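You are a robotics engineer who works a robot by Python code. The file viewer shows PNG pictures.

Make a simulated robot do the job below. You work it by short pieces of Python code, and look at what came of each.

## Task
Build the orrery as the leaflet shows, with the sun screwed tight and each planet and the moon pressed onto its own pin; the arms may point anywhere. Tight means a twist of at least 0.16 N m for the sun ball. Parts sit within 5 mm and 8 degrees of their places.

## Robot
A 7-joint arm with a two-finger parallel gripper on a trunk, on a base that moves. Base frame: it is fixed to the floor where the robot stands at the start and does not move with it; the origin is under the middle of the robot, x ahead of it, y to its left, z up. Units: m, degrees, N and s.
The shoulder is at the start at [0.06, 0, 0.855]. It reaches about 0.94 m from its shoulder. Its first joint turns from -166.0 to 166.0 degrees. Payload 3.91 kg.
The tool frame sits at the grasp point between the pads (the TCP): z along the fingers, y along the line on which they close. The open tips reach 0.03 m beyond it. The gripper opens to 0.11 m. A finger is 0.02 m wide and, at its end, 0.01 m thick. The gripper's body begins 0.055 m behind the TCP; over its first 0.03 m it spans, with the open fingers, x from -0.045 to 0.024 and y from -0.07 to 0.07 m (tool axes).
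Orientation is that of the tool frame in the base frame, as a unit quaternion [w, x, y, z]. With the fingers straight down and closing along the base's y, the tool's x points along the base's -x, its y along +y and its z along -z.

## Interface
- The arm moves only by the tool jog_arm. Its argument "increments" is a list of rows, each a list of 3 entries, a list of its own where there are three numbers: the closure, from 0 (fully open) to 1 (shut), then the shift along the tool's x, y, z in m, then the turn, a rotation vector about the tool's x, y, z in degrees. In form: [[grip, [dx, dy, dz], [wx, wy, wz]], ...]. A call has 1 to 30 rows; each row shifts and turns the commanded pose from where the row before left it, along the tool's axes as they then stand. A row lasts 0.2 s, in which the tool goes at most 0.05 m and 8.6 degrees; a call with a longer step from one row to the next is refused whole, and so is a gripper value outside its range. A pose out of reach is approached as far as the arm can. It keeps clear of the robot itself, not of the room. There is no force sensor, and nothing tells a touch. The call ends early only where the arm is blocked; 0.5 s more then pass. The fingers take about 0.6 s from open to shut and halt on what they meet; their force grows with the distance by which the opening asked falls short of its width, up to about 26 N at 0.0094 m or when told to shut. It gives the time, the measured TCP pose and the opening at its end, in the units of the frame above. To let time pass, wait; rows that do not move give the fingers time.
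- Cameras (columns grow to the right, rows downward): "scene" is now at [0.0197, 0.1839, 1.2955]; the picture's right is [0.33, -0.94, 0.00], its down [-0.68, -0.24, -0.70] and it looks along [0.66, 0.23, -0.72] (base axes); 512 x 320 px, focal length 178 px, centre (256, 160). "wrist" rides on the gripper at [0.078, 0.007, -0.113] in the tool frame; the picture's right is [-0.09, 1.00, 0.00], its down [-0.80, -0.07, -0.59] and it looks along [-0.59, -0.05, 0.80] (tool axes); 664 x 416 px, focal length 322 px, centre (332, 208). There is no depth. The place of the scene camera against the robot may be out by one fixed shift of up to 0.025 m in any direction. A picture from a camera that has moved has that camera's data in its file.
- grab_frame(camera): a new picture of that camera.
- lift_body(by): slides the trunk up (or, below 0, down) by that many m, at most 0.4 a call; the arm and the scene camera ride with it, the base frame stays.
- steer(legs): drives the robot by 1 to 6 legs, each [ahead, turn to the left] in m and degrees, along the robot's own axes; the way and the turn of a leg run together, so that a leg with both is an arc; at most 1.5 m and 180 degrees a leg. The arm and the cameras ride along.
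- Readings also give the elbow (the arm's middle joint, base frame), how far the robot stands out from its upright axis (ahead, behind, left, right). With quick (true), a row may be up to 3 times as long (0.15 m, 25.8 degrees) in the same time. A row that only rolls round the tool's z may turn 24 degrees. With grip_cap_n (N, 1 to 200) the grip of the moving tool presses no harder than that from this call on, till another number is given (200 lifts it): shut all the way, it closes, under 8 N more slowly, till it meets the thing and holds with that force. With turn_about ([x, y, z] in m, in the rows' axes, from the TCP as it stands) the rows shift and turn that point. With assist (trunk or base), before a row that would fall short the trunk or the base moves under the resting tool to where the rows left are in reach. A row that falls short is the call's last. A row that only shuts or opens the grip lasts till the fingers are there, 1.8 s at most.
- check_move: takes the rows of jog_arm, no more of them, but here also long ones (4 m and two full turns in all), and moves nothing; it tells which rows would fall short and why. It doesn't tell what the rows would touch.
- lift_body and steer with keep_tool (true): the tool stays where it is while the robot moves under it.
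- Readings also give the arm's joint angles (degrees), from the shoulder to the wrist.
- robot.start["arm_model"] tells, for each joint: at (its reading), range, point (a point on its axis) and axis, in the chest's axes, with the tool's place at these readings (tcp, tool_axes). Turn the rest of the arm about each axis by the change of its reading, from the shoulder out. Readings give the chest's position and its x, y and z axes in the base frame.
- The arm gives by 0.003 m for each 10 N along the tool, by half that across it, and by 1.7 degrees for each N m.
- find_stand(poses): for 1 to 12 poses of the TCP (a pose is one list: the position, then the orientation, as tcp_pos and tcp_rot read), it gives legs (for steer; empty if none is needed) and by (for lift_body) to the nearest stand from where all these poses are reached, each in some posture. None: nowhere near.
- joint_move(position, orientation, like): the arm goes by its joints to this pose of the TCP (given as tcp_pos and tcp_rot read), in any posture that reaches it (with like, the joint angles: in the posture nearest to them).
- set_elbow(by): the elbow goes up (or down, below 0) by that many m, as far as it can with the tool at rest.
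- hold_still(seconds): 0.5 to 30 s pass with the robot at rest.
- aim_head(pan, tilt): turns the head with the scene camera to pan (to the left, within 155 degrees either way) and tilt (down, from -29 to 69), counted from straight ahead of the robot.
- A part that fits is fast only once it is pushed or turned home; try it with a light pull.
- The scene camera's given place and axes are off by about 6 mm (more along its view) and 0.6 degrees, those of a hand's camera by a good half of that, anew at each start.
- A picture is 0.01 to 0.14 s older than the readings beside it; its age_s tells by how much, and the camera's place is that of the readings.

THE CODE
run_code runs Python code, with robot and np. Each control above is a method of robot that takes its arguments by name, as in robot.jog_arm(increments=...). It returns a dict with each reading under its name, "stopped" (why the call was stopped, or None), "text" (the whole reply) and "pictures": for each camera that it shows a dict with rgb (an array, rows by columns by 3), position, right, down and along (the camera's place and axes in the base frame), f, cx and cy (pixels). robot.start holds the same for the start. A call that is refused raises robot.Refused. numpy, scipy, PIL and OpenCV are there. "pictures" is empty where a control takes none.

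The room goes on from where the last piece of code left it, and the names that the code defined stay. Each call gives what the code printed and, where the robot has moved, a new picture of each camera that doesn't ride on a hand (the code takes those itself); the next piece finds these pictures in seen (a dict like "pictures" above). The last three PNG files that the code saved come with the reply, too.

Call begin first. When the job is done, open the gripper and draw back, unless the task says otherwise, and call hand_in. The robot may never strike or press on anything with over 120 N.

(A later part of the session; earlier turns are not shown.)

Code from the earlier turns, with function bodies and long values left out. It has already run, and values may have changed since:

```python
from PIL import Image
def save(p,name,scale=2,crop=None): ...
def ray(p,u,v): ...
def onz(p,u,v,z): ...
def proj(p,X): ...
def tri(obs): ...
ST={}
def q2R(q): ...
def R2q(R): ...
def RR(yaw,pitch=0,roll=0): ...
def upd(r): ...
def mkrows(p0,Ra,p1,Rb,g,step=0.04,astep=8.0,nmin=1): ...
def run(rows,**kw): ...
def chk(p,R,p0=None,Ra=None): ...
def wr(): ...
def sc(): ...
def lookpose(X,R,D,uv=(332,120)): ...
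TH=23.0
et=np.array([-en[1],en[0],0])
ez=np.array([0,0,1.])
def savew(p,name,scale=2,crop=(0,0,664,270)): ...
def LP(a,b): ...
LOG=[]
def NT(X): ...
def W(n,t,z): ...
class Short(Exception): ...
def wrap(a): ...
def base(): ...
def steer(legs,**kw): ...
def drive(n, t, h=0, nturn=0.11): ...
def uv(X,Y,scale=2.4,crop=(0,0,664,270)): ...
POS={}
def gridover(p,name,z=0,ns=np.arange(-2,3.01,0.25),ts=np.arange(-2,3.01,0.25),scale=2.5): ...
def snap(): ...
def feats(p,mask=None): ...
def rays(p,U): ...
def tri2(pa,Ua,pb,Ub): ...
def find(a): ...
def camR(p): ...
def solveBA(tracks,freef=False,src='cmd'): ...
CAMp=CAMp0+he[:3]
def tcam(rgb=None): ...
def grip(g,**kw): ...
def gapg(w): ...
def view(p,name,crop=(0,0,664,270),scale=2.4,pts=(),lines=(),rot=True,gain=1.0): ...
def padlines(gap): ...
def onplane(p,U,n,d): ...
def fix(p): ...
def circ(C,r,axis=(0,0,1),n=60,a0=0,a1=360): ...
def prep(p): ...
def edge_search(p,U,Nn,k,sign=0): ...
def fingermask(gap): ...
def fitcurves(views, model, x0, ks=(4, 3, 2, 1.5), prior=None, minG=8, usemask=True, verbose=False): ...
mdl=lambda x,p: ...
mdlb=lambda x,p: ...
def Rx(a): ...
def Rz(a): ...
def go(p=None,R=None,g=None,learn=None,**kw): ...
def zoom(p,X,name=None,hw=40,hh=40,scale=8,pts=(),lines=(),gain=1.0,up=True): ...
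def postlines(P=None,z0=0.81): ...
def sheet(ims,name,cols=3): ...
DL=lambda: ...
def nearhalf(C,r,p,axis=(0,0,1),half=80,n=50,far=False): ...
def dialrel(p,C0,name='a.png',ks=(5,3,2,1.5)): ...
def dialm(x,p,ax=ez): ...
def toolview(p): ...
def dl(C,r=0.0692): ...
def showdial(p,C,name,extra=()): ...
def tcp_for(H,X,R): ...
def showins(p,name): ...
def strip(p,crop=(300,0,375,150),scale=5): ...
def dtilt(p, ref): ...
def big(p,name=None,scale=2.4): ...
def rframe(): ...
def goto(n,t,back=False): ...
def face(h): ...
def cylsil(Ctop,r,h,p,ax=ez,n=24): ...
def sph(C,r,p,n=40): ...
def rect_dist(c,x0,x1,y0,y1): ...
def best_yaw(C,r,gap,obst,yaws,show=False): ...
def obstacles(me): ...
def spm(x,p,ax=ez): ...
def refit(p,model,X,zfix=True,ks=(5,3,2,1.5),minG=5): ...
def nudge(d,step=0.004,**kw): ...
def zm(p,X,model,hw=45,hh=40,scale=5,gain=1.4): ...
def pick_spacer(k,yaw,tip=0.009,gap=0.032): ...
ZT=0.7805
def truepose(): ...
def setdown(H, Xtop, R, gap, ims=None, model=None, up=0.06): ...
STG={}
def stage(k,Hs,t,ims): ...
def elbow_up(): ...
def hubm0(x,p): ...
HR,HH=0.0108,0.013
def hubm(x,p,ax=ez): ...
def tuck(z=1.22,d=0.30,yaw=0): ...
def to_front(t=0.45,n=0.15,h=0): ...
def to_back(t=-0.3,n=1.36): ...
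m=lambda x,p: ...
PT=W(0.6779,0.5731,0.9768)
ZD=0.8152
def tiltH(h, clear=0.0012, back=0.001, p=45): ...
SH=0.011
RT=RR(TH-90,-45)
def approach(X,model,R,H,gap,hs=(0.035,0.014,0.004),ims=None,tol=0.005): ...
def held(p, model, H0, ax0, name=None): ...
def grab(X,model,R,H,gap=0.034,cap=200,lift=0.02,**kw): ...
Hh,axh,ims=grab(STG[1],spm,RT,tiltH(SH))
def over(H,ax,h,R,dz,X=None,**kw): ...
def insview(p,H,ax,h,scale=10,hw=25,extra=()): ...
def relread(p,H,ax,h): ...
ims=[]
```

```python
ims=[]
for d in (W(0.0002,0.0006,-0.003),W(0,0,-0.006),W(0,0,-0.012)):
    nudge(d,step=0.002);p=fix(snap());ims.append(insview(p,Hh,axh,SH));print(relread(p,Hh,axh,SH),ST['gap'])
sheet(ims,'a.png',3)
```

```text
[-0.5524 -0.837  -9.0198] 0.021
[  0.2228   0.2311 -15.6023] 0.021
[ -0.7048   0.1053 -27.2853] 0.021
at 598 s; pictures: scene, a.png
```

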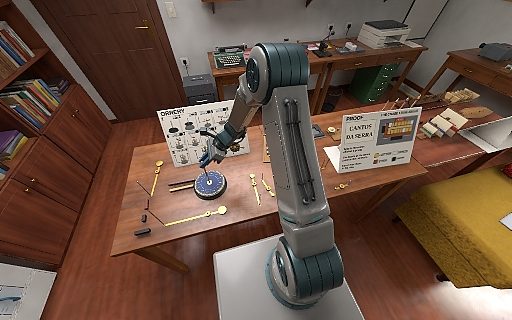

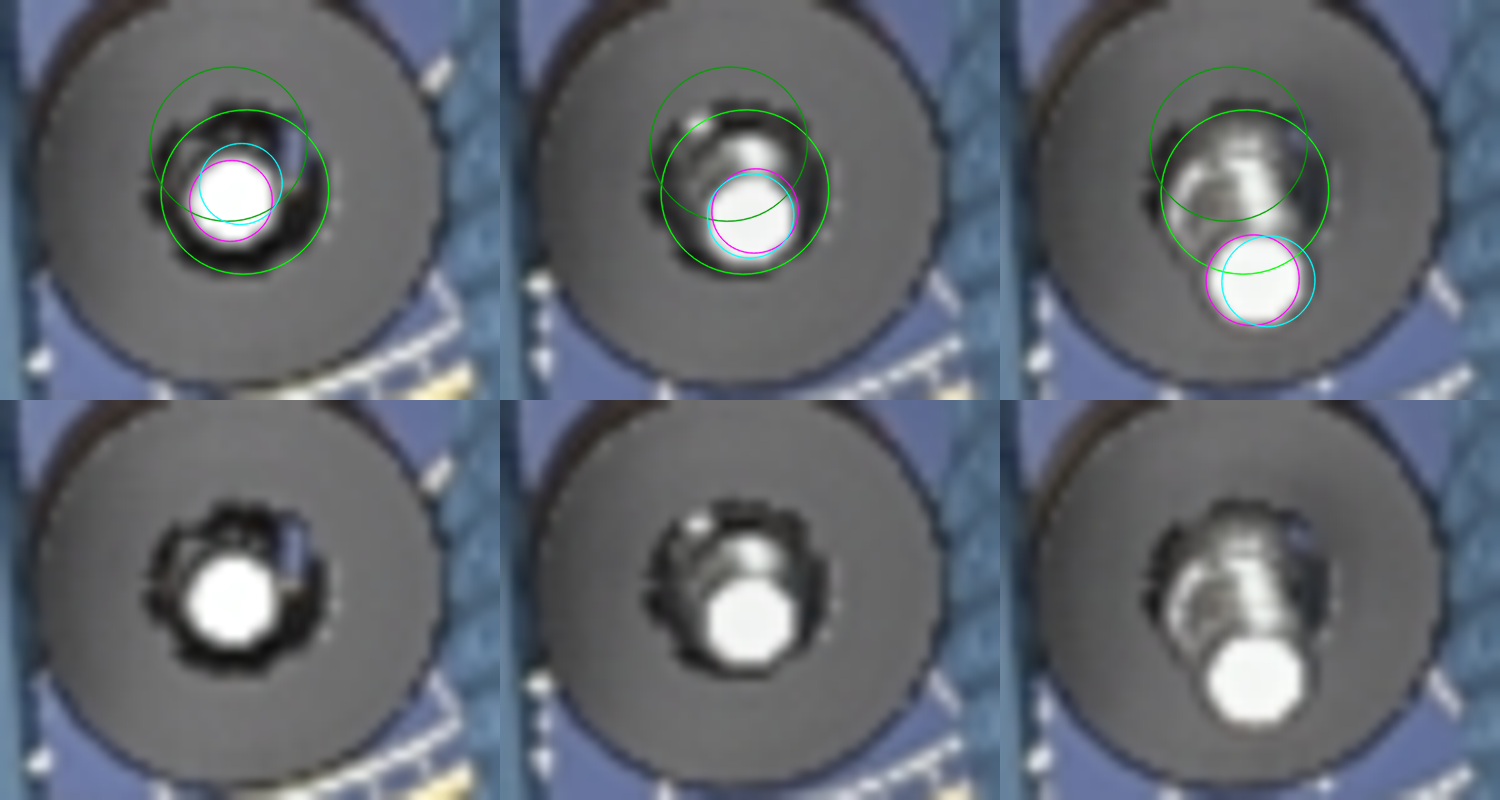

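```python
def slide(H,ax,h,zseat,ims=None,stop=0.0006):
    # down the post to the seat, in stages, checking that the hand follows
    while True:
        p=fix(snap());z=(p['P']+p['R']@(H-ax*h))[2];left=z-zseat-stop
        print('  bottom above seat mm',round((z-zseat)*1000,1),'xy',relread(p,H,ax,h)[:2].round(1),'lag',round((p['P'][2]-ST['cp'][2])*1000,1))
        if p['P'][2]-ST['cp'][2]>0.0055: raise Short('held up')
        if left<0.0006: break
        d=min(0.04,left-0.004) if left>0.006 else left
        nudge([0,0,-d],step=0.004 if d>0.006 else 0.002)
        if left<=0.006:
            p=fix(snap());print('  end',round(((p['P']+p['R']@(H-ax*h))[2]-zseat)*1000,1));break
    if ims is not None: ims.append(view(p,None,crop=(232,30,432,250),scale=3))
    return p
def release(gap=0.034):
    w=ST['gap'];run([[gapg(x),[0,0,0],[0,0,0]] for x in (w-0.002,w+0.003,gap,gap)],grip_cap_n=200);ST['g']=gapg(gap)
ims=[]
slide(Hh,axh,SH,ZD,ims)
release();p=fix(snap());ims.append(view(p,None,crop=(232,30,432,250),scale=3))
go(ST['cp']-RT[:,2]*0.06,step=0.01);p=fix(snap());ims.append(view(p,None,crop=(232,0,432,220),scale=3,lines=[proj(p,c) for c,_ in spm(np.r_[PT[:2],ZD+SH],p)]))
sheet(ims,'a.png',3)
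```

```text
bottom above seat mm 134.3 xy [-0.7  0.1] lag -0.3
  bottom above seat mm 94.7 xy [0.2 0.3] lag 0.1
  bottom above seat mm 53.8 xy [-0.2  0.2] lag -0.9
  bottom above seat mm 11.0 xy [-0.6  0.2] lag -3.7
  bottom above seat mm 6.9 xy [-0.3  0.7] lag -1.4
  bottom above seat mm 5.8 xy [0.2 0.1] lag -0.2
  end -0.3
at 611 s; pictures: scene, a.png
```

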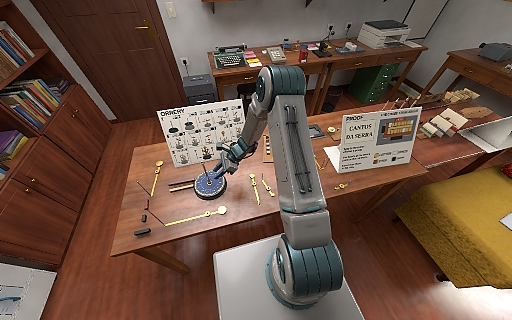

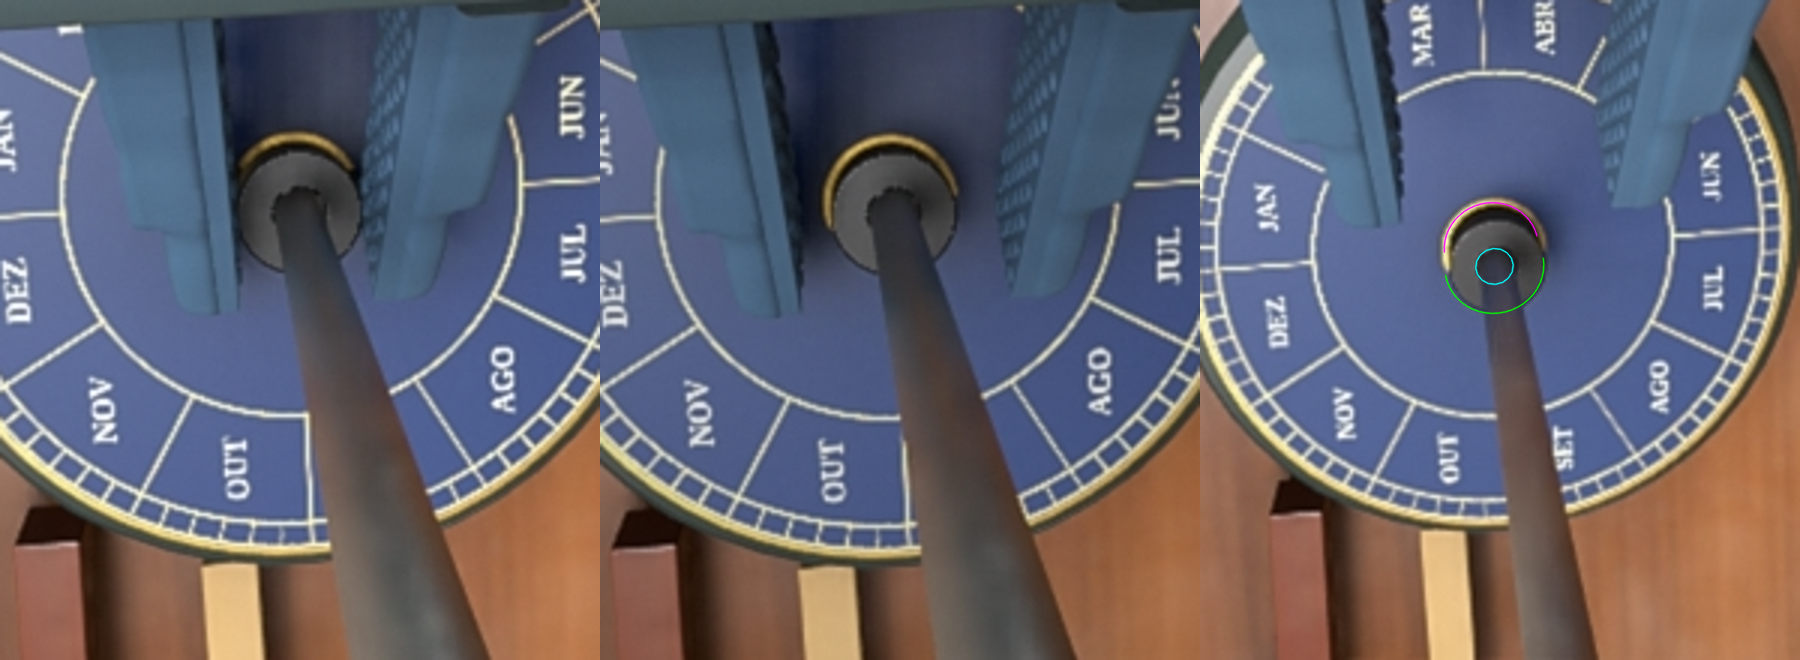

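```python
go(ST['cp']+W(0,-0.03,0.10),step=0.02)
X=POS['hubS'];Ht0=tiltH(HH)
go(X-RT@Ht0+ez*0.16,RT,step=0.03);print(ST['q'],chk(X-RT@Ht0,RT))
Hh,axh,ims=grab(X,hubm,RT,Ht0);sheet(ims,'a.png',3);print(ST['q'])
p=fix(snap());view(p,'b.png')
```

```text
[3.8, 31.2, 22.2, 137.8, 90.2, 31.7, 17.9] every row is in reach
grasp error (n,t,z mm) [ 0.5  0.7 -0.8]
gap 0.0207 held at [-0.0025 -0.0001  0.0219] shift mm [-0.  -0.1 -0. ]
[-1.7, 55.0, 14.9, 131.4, 111.5, 34.6, -13.7]
at 622 s; pictures: scene, a.png, b.png
```

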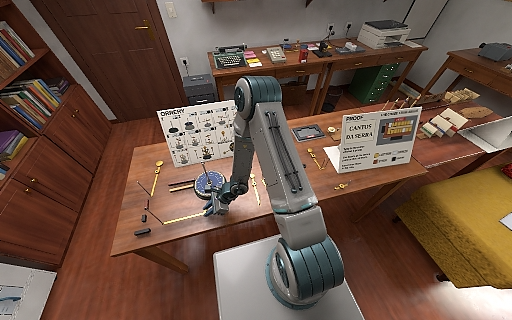

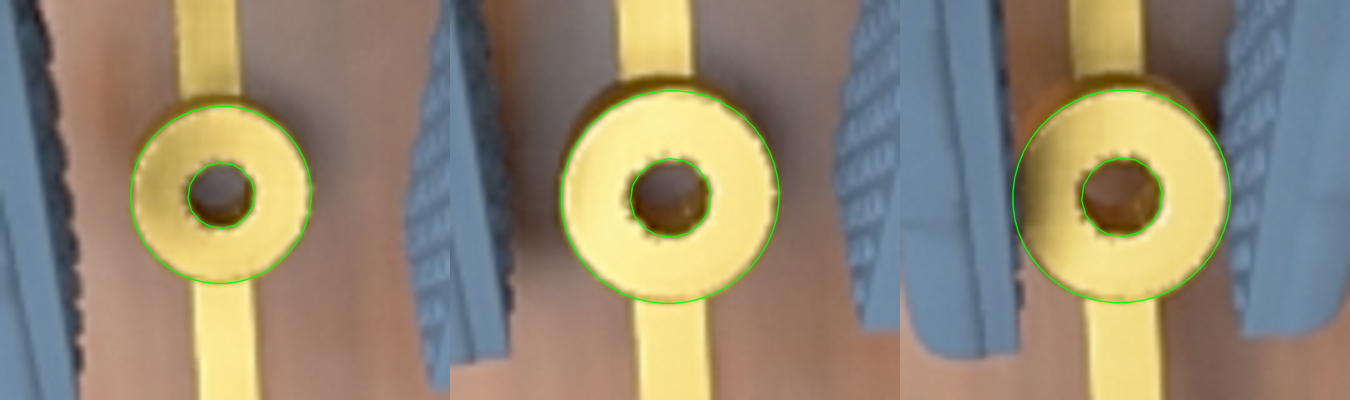

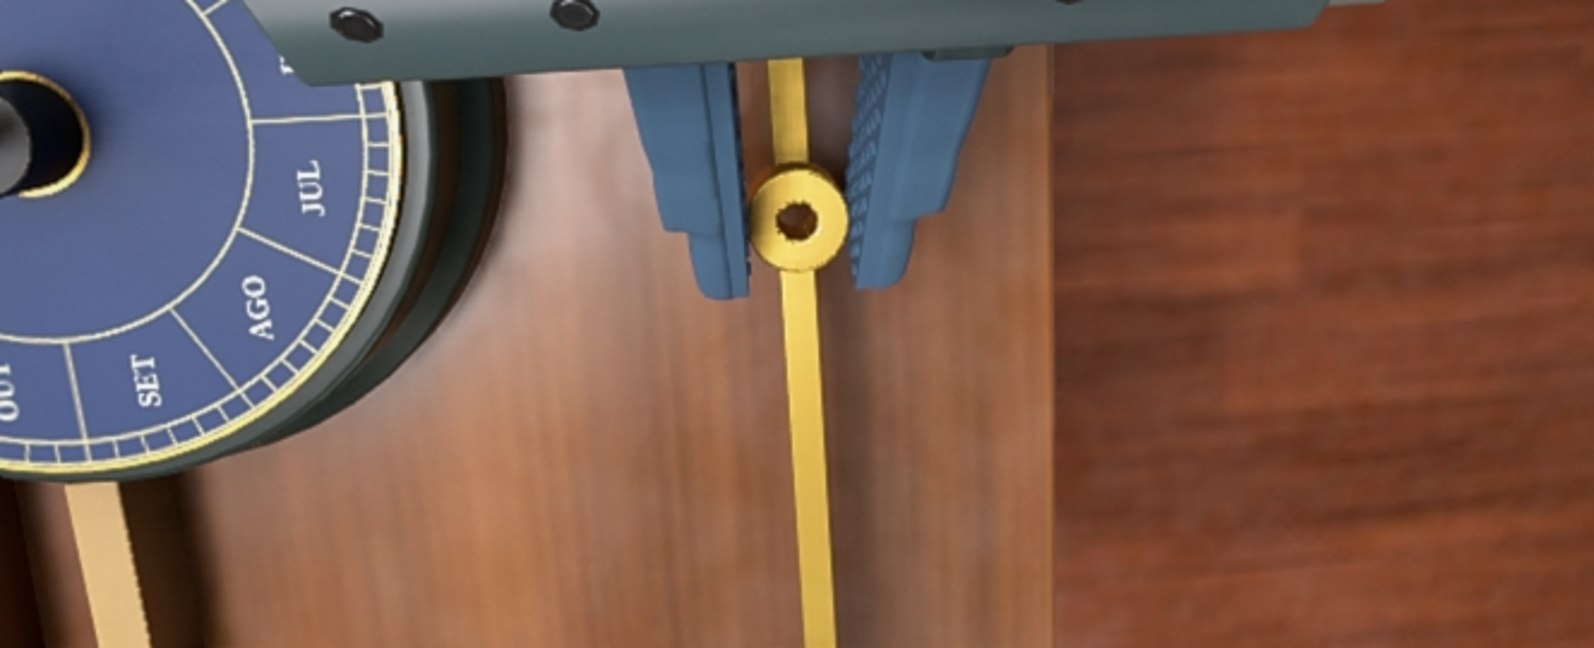

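```python
def lineup(H,ax,h,R,X=None,zs=(0.012,0.007,0.004,0.0025),show=2):
    X=PT if X is None else X
    over(H,ax,h,R,0.03,X,step=0.02);over(H,ax,h,R,0.017,X,step=0.005)
    ims=[];E=[]
    for k,z in enumerate(zs):
        p=fix(snap());e=p['P']+p['R']@(H-ax*h)-X
        g=0.7 if k<2 else 0.5
        nudge([-g*e[0],-g*e[1],z-e[2]],step=0.003)
    p=fix(snap());print('read offset',NT(p['P']+p['R']@(H-ax*h)-X)*1000)
    return p
go(np.r_[ST['cp'][:2],1.06],step=0.02)
over(Hh,axh,HH,RT,0.05,step=0.02);print(ST['q'])
p=lineup(Hh,axh,HH,RT);H2,im=held(p,hubm,Hh,axh);print((H2-Hh)*1000)
Image.fromarray(insview(p,Hh,axh,HH)).save('a.png')
```

```text
[2.7, 30.1, 13.1, 110.3, 55.3, 48.1, 57.0]
read offset [-0.2043 -0.7124  3.4749]
[ 0.0736 -0.1062  0.037 ]
at 631 s; pictures: scene, a.png
```

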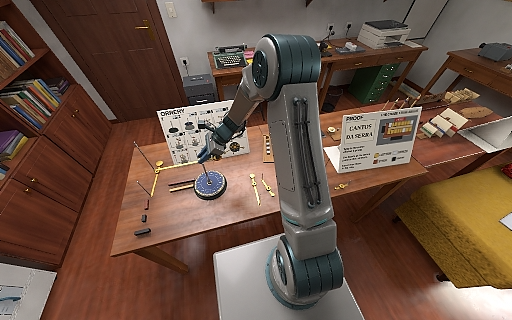

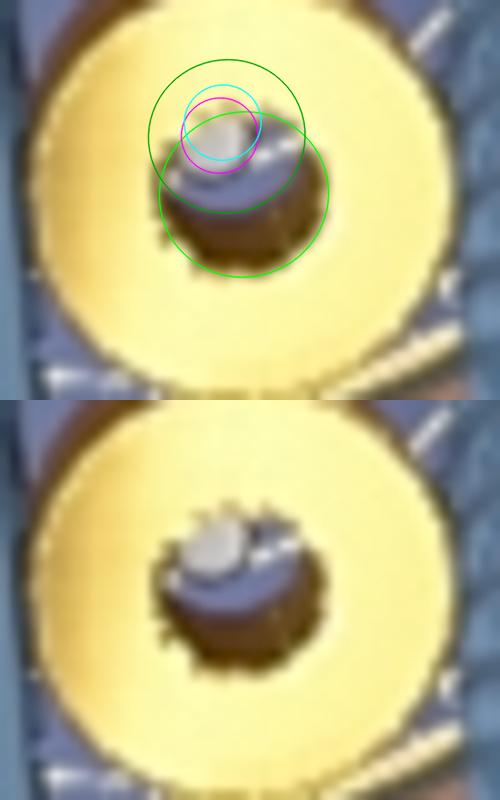

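```python
def thread(H,ax,h,trim=(0,0),steps=(0.006,0.006,0.008)):
    ims=[]
    for k,s in enumerate(steps):
        if k==0 and np.hypot(*trim)>0: nudge(W(trim[0],trim[1],-0.0005),step=0.002)
        nudge([0,0,-s],step=0.002);p=fix(snap());ims.append(insview(p,H,ax,h));print(relread(p,H,ax,h),ST['gap'],'lag',round((p['P'][2]-ST['cp'][2])*1000,1),LOG[-1][3].round(2))
    sheet(ims,'a.png',len(ims))
thread(Hh,axh,HH,trim=(0.0004,0.0006))
```

```text
[ 0.2752  0.919  -3.9666] 0.0207 lag -1.8 [-0.2  -0.17 -0.1 ]
[  0.0686   0.8556 -11.2987] 0.0207 lag -3.1 [-0.2  -0.17 -0.1 ]
[  0.894    0.1595 -17.8358] 0.0207 lag -1.7 [-0.08 -0.19 -0.2 ]
at 635 s; pictures: scene, a.png
```

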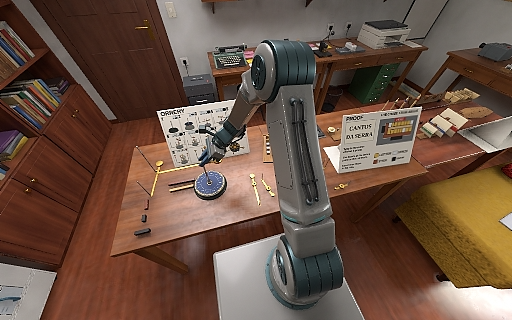

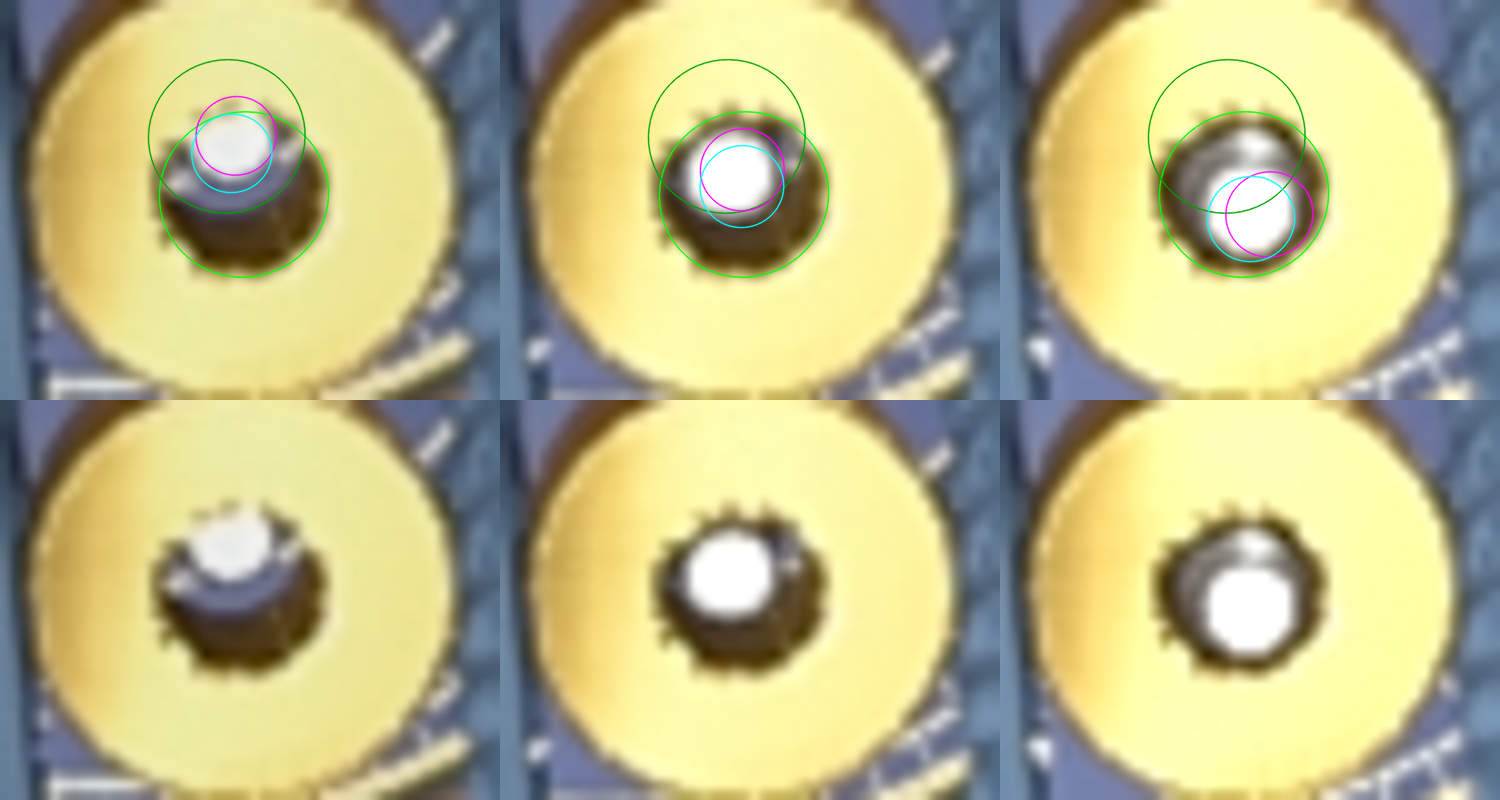

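```python
def finish(H,ax,h,zseat,R,model,gap=0.034,back=0.06):
    ims=[];slide(H,ax,h,zseat,ims)
    release(gap);p=fix(snap());ims.append(view(p,None,crop=(232,30,432,250),scale=3))
    go(ST['cp']-R[:,2]*back,step=0.01);p=fix(snap());ims.append(view(p,None,crop=(232,0,432,220),scale=3,lines=[proj(p,c) for c,_ in model(np.r_[PT[:2],zseat+h],p)]))
    sheet(ims,'b.png',3)
finish(Hh,axh,HH,ZD+0.0117,RT,hubm)
go(ST['cp']+W(0,-0.04,0.08),step=0.02)
# side look at the stack
R=RR(TH+45,40);P=lookpose(np.r_[PT[:2],0.83],R,0.27,uv=(332,100));print(NT(P),NT(P+R@CAMp))
```

```text
bottom above seat mm 132.1 xy [0.9 0.2] lag -1.7
  bottom above seat mm 91.1 xy [0.3 0.7] lag -2.6
  bottom above seat mm 50.5 xy [1.  0.2] lag -3.2
  bottom above seat mm 10.4 xy [0.3 1.1] lag -3.3
  bottom above seat mm 4.8 xy [-0.1  0.7] lag -3.1
  end 0.0
[0.6111 0.508  0.9369] [0.5095 0.4189 0.9741]
at 649 s; pictures: scene, b.png
```

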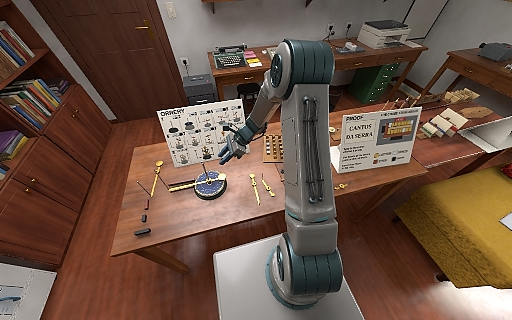

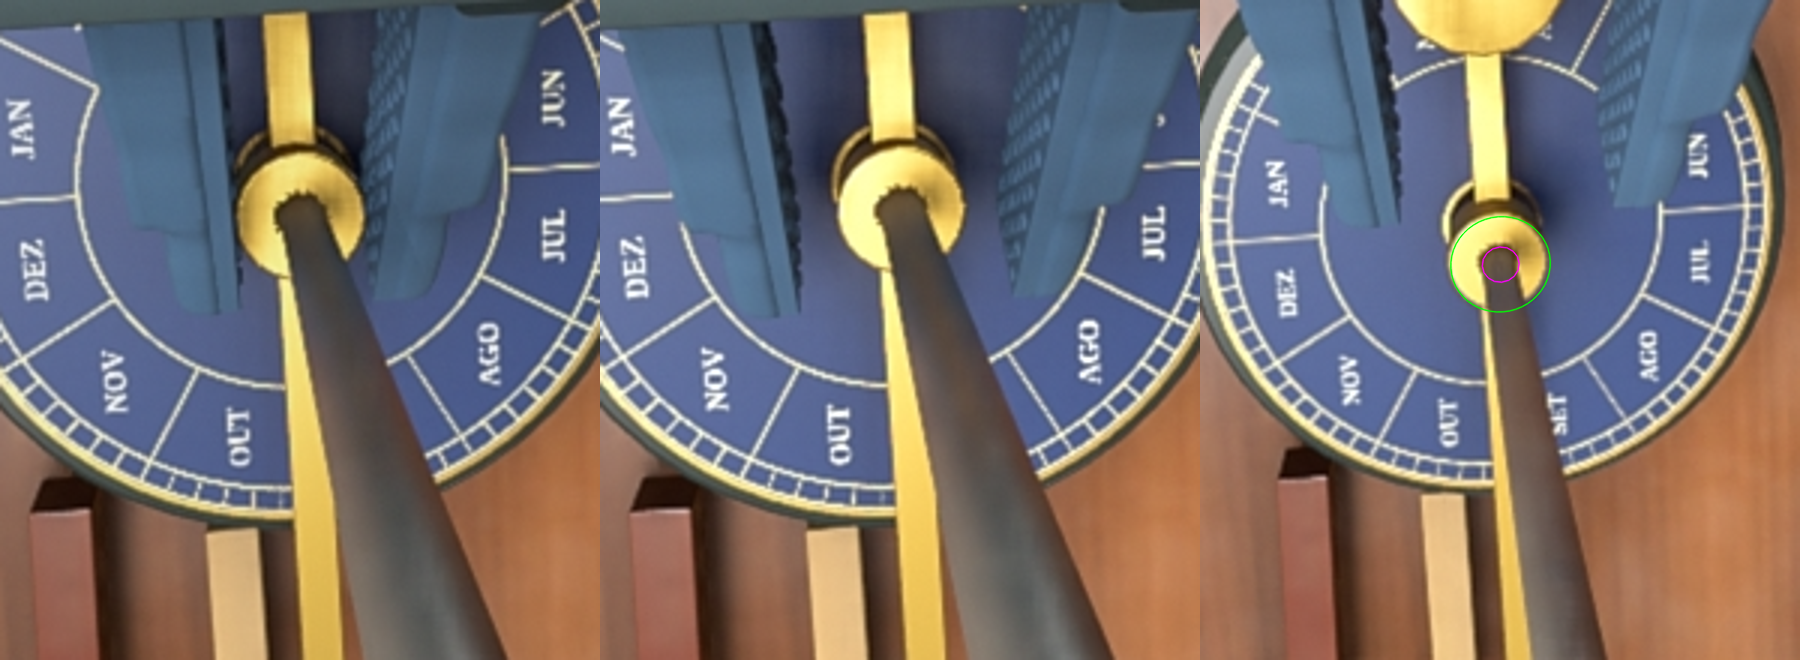

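```python
go(W(0.6,0.42,1.08),RR(TH-90,0),g=0.0);go(W(0.6,0.42,1.08),RR(TH+40,0));elbow_up()
def sidelook(z,yaw=45,pitch=40,D=0.27):
    R=RR(TH+yaw,pitch);P=lookpose(np.r_[PT[:2],z],R,D,uv=(332,100))
    go(np.r_[P[:2],max(P[2],1.05)],R);go(P,R,step=0.015);return fix(snap())
def stacklines(p,n,sh=0.012,hh=0.013):
    L=[];z=ZD
    for k in range(n+1):
        L.append((nearhalf(np.r_[PT[:2],z],0.011,p,half=90),(0,255,0)));z+=sh if k%2==0 else hh
    return L
p=sidelook(0.83);print(ST['q'])
Image.fromarray(np.hstack([zoom(p,np.r_[PT[:2],0.83],hw=40,hh=40,scale=10,lines=l) for l in (stacklines(p,2),())])).save('a.png')
go(W(0.6,0.5,1.10),RR(TH+45,0));go(W(0.72,0.80,1.10),RR(TH+20,0));print(ST['q'])
JV=[fix(snap())];view(JV[0],'b.png')
```

```text
[45.9, 63.0, 67.4, 140.0, 42.1, -34.5, -100.1]
[-21.6, 64.8, 62.5, 44.7, 126.9, -90.6, -139.9]
at 662 s; pictures: scene, a.png, b.png
```

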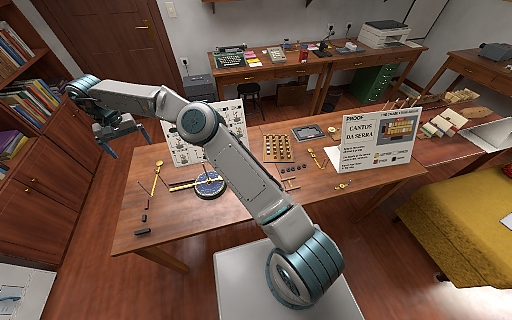

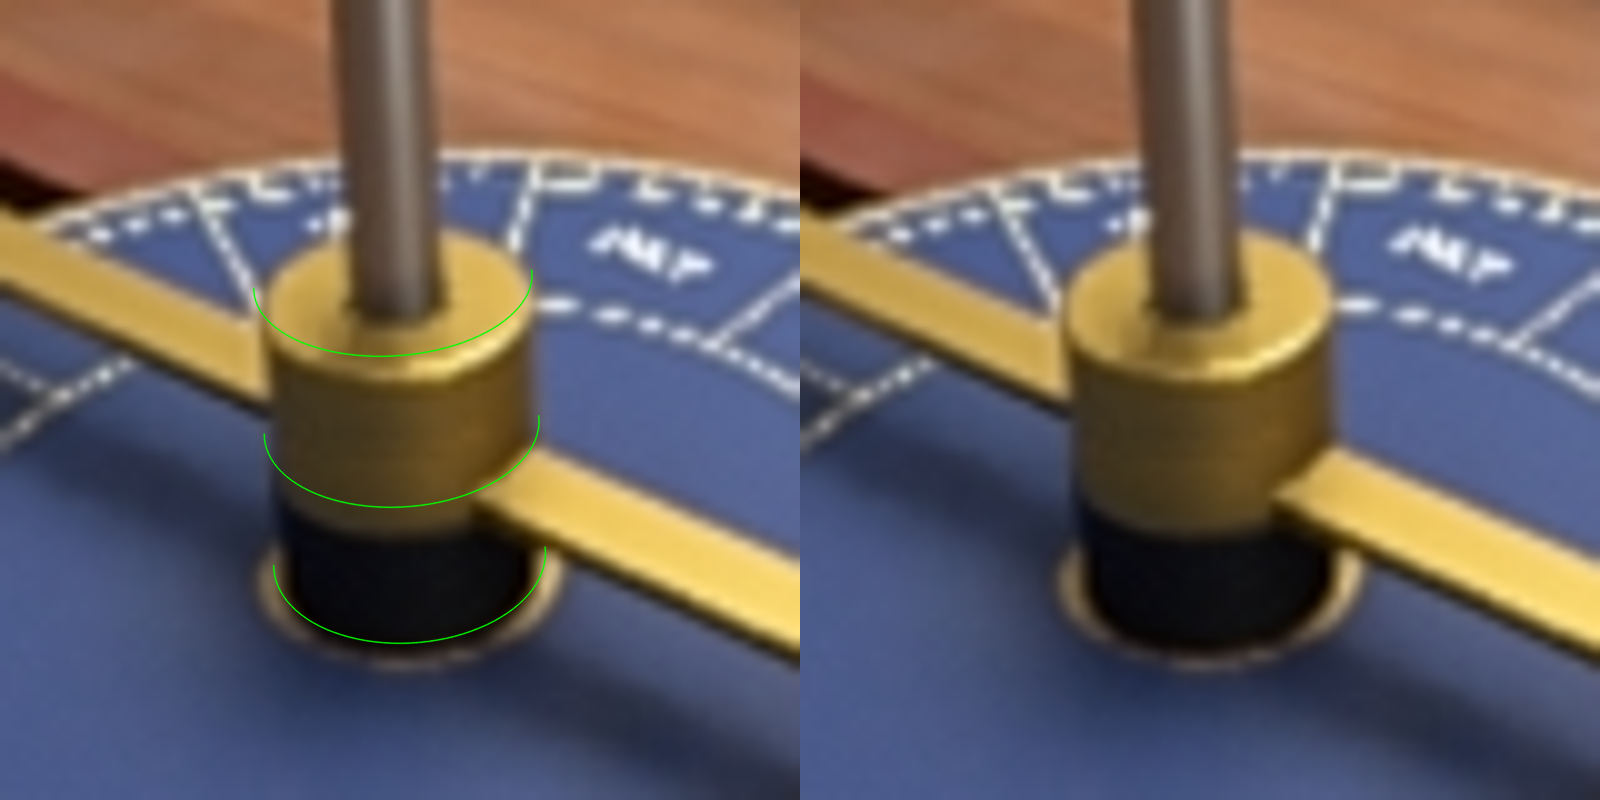

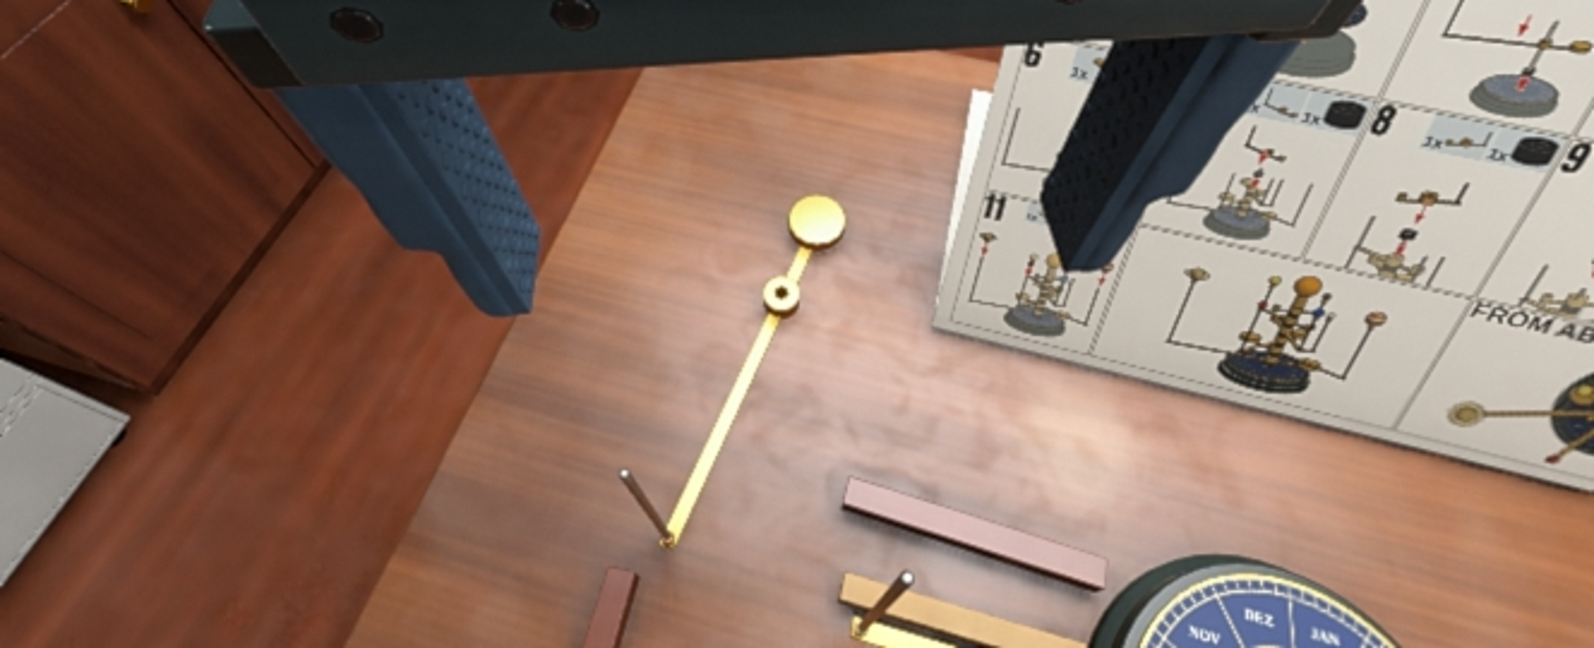

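```python
def stackfit(p,z0s,half=55):
    m=lambda x,q:[(nearhalf(np.r_[PT[:2],z],0.0108,q,half=half,n=20),0) for z in x]
    return fitcurves([p],m,z0s,ks=(2,1.5,1))
zs=stackfit(p,[0.8148,0.8248,0.838]);print(zs,np.diff(zs))
Xj=onz(JV[0],*uv(781,293),ZT+HH);POS['hubJ']=refit(JV[0],hubm,Xj);pj=onz(JV[0],*uv(668,541),ZT+0.003);print(NT(POS['hubJ']),NT(pj),np.linalg.norm((pj-Xj)[:2]))
print('saturn pin top',NT(onplane(JV[0],uv(907,577),et,0.759)),NT(onz(JV[0],*uv(907,577),0.98)))
go(W(0.6,0.5,1.22),RR(TH,0))
def home(n=0.55,t=None,z=1.2,yaw=0):
    t=base()[1] if t is None else t
    r=upd(robot.joint_move(position=[float(x) for x in W(n,t,z)],orientation=R2q(RR(TH+yaw,0)),like=[0,5,0,110,0,65,-yaw]));ST['cp']=None;print(ST['q'],NT(ST['p']))
print(ST['q']);home(0.55,0.40,1.22)
```

```text
[0.814  0.8246 0.8379] [0.0106 0.0133]
[0.8361 0.8383 0.7935] [0.6949 0.8585 0.7835] 0.14259540603765122
saturn pin top [0.6786 0.759  0.9861] [0.6796 0.7584 0.98  ]
[45.2, 31.8, 91.3, 102.5, 147.8, -79.9, -127.5]
[-7.3, -4.7, 0.9, 115.6, 0.0, 69.0, 8.0] [0.5505 0.3989 1.2198]
at 670 s; pictures: scene
```

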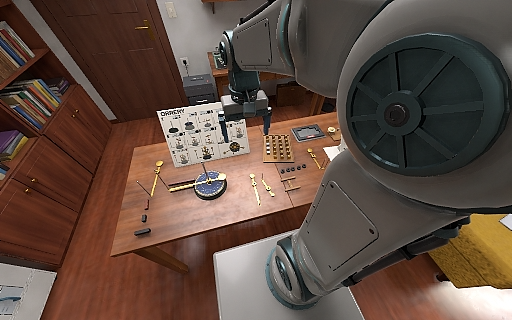

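```python
ZD=0.8148;SH=0.0107;HH=0.0133
def seatS(k): return ZD+0.024*(k-1)
def seatH(k): return ZD+0.024*(k-1)+SH
def fetch_tilt_spacer(X,R=RT):
    X=np.r_[X[:2],ZT+SH];H0=tiltH(SH)
    go(X-R@H0+ez*0.2,R,g=gapg(0.034))
    H,ax,ims=grab(X,spm,R,H0)
    go(np.r_[ST['cp'][:2],1.05],step=0.03)
    over(H,ax,SH,R,0.05,step=0.03)
    p=lineup(H,ax,SH,R);H2,im=held(p,spm,H,ax);print('slip',(H2-H)*1000,ST['q'])
    sheet(ims+[im],'b.png',4);Image.fromarray(insview(p,H,ax,SH)).save('a.png')
    return H,ax
go(W(0.6,0.3,1.1),RR(TH-90,0))
Hh,axh=fetch_tilt_spacer(STG[2])
```

```text
grasp error (n,t,z mm) [ 0.5 -0.3  0.8]
gap 0.0209 held at [-0.0034 -0.0003  0.0219] shift mm [ 0.2 -0.3  0.1]
read offset [0.4206 0.3592 2.6438]
slip [0.0623 0.0597 0.0416] [3.1, 35.9, 13.9, 110.9, 58.4, 44.2, 50.5]
at 692 s; pictures: scene, b.png, a.png
```

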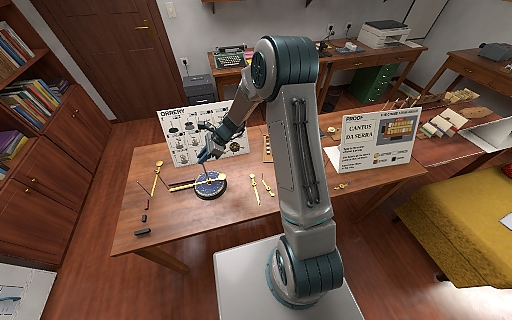

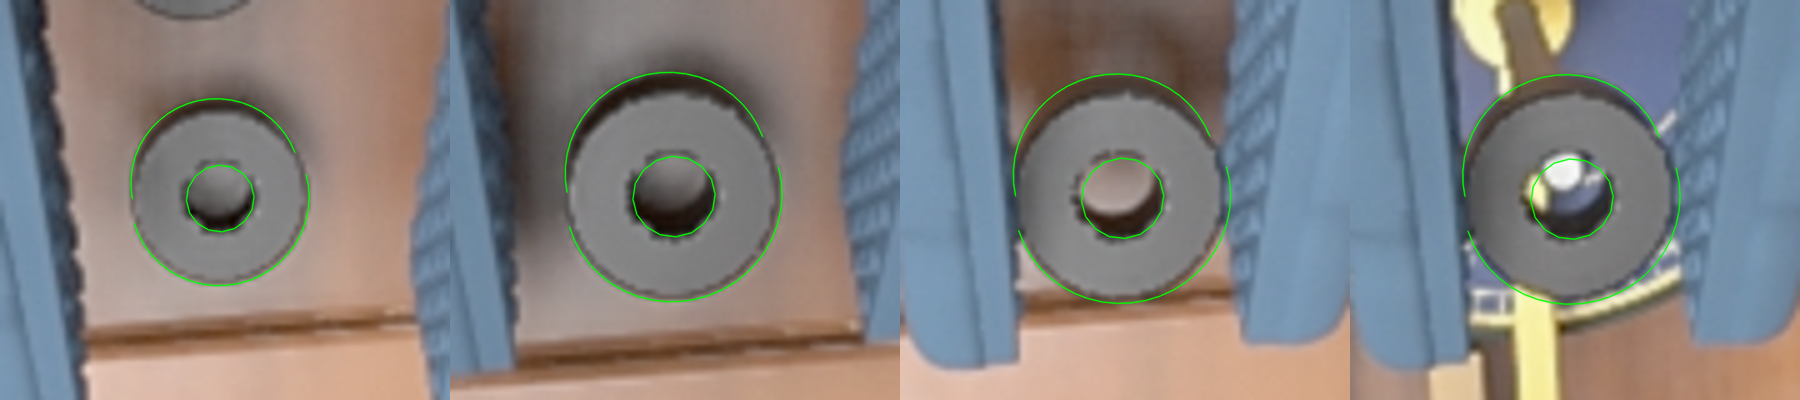

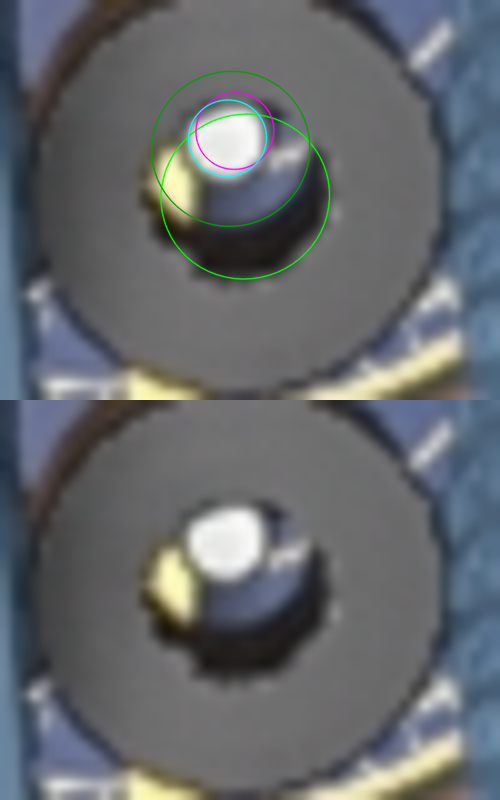

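```python
thread(Hh,axh,SH,trim=(-0.0002,0))
p=fix(snap());H2,im=held(p,spm,Hh,axh);print('slip',(H2-Hh)*1000)
if relread(p,Hh,axh,SH)[2]<-15 and np.linalg.norm(H2-Hh)<0.0008: finish(Hh,axh,SH,seatS(2),RT,spm)
```

```text
[-0.7372 -0.8142 -5.1398] 0.0209 lag -2.6 [-0.09  0.02  0.16]
[ -0.8752  -0.5943 -10.5929] 0.0209 lag -2.0 [-0.09  0.02  0.16]
[  0.0793  -0.1526 -18.0844] 0.0209 lag -1.5 [ 0.04  0.11 -0.  ]
slip [0.0277 0.0963 0.0232]
  bottom above seat mm 119.9 xy [ 0.1 -0.2] lag -1.5
  bottom above seat mm 79.1 xy [-0.1 -0. ] lag -2.3
  bottom above seat mm 37.2 xy [-0.3  0.7] lag -4.2
  bottom above seat mm 6.1 xy [0.3 1.1] lag -2.7
  end 1.7
at 707 s; pictures: scene, a.png, b.png
```

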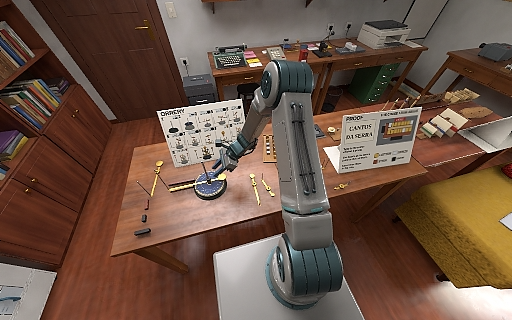

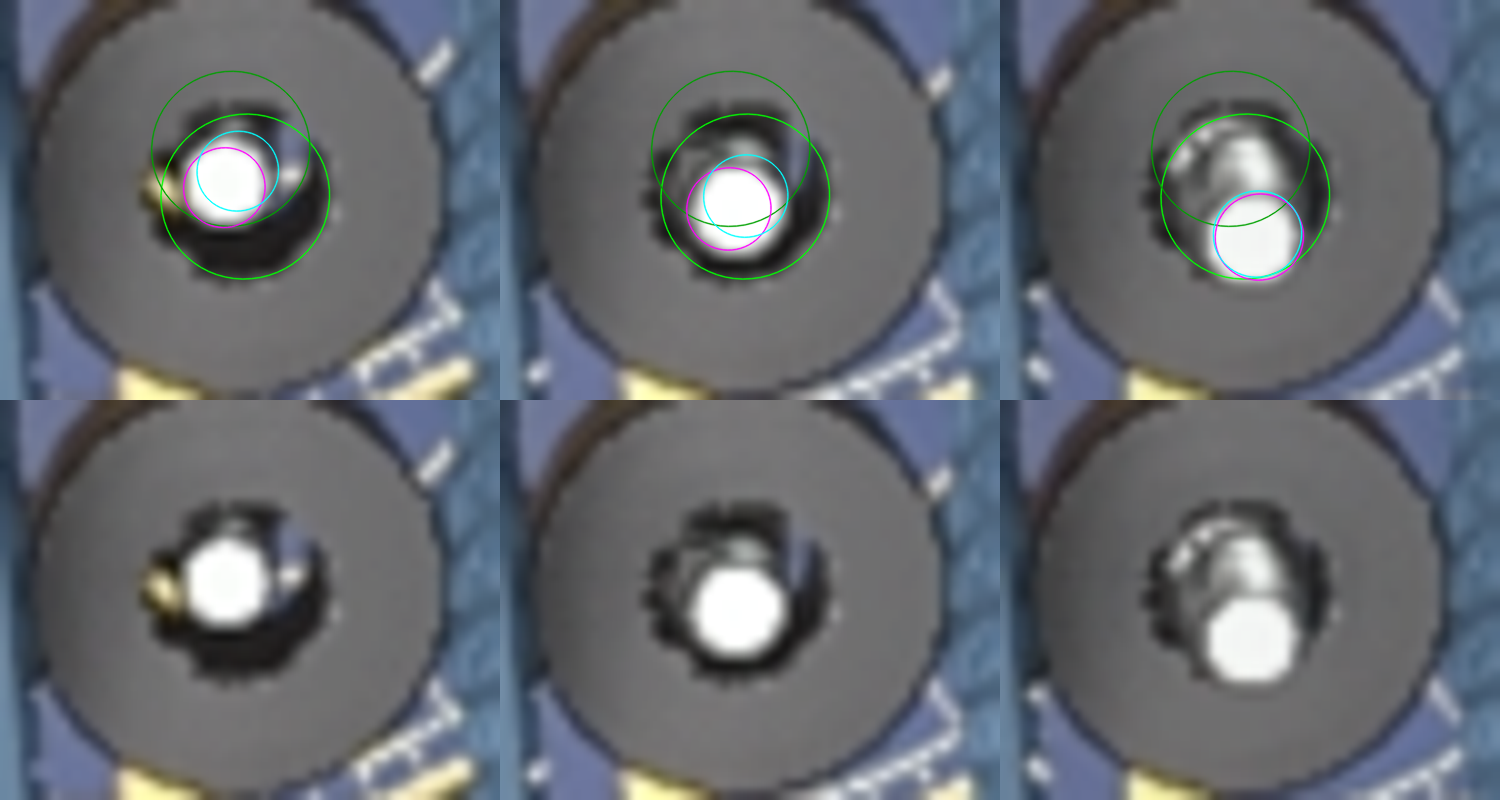

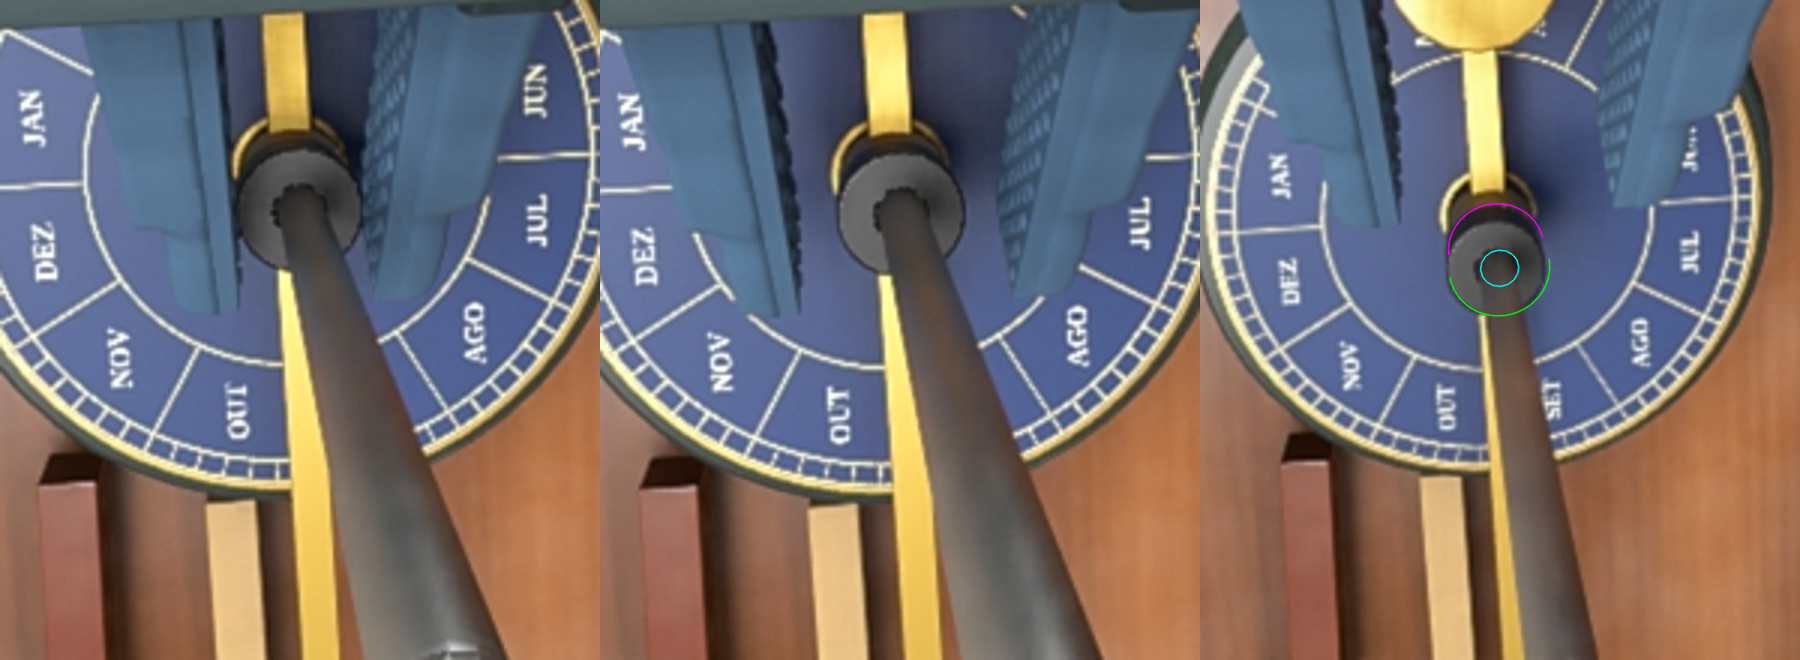

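```python
go(ST['cp']+W(0,-0.04,0.12),step=0.02);go(W(0.55,0.36,1.15),RR(TH-45,0));home(0.5,0.36,1.2)
drive(0.16,0.62)
R=RR(TH-8,0);X=np.r_[POS['hubJ'][:2],ZT+HH];H0=np.array([0,0,0.03-0.012])
go(X-R@H0+ez*0.27,R,g=gapg(0.034));print(ST['q'],chk(X-R@H0,R));go(X-R@H0+ez*0.1,step=0.025)
Hh,axh,ims=grab(X,hubm,R,H0);sheet(ims,'a.png',3)
view(fix(snap()),'b.png')
```

```text
[-1.2, -12.1, 0.4, 126.0, 0.3, 65.8, 1.1] [0.5004 0.3591 1.2   ]
base [0.163 0.623 0.2  ]
[-16.4, 48.3, 5.6, 59.6, -4.4, 72.4, 29.6] every row is in reach
grasp error (n,t,z mm) [-0.6  0.2  0.4]
gap 0.0207 held at [ 0.0007 -0.0002  0.0176] shift mm [ 0.  -0.2 -0. ]
at 737 s; pictures: scene, a.png, b.png
```

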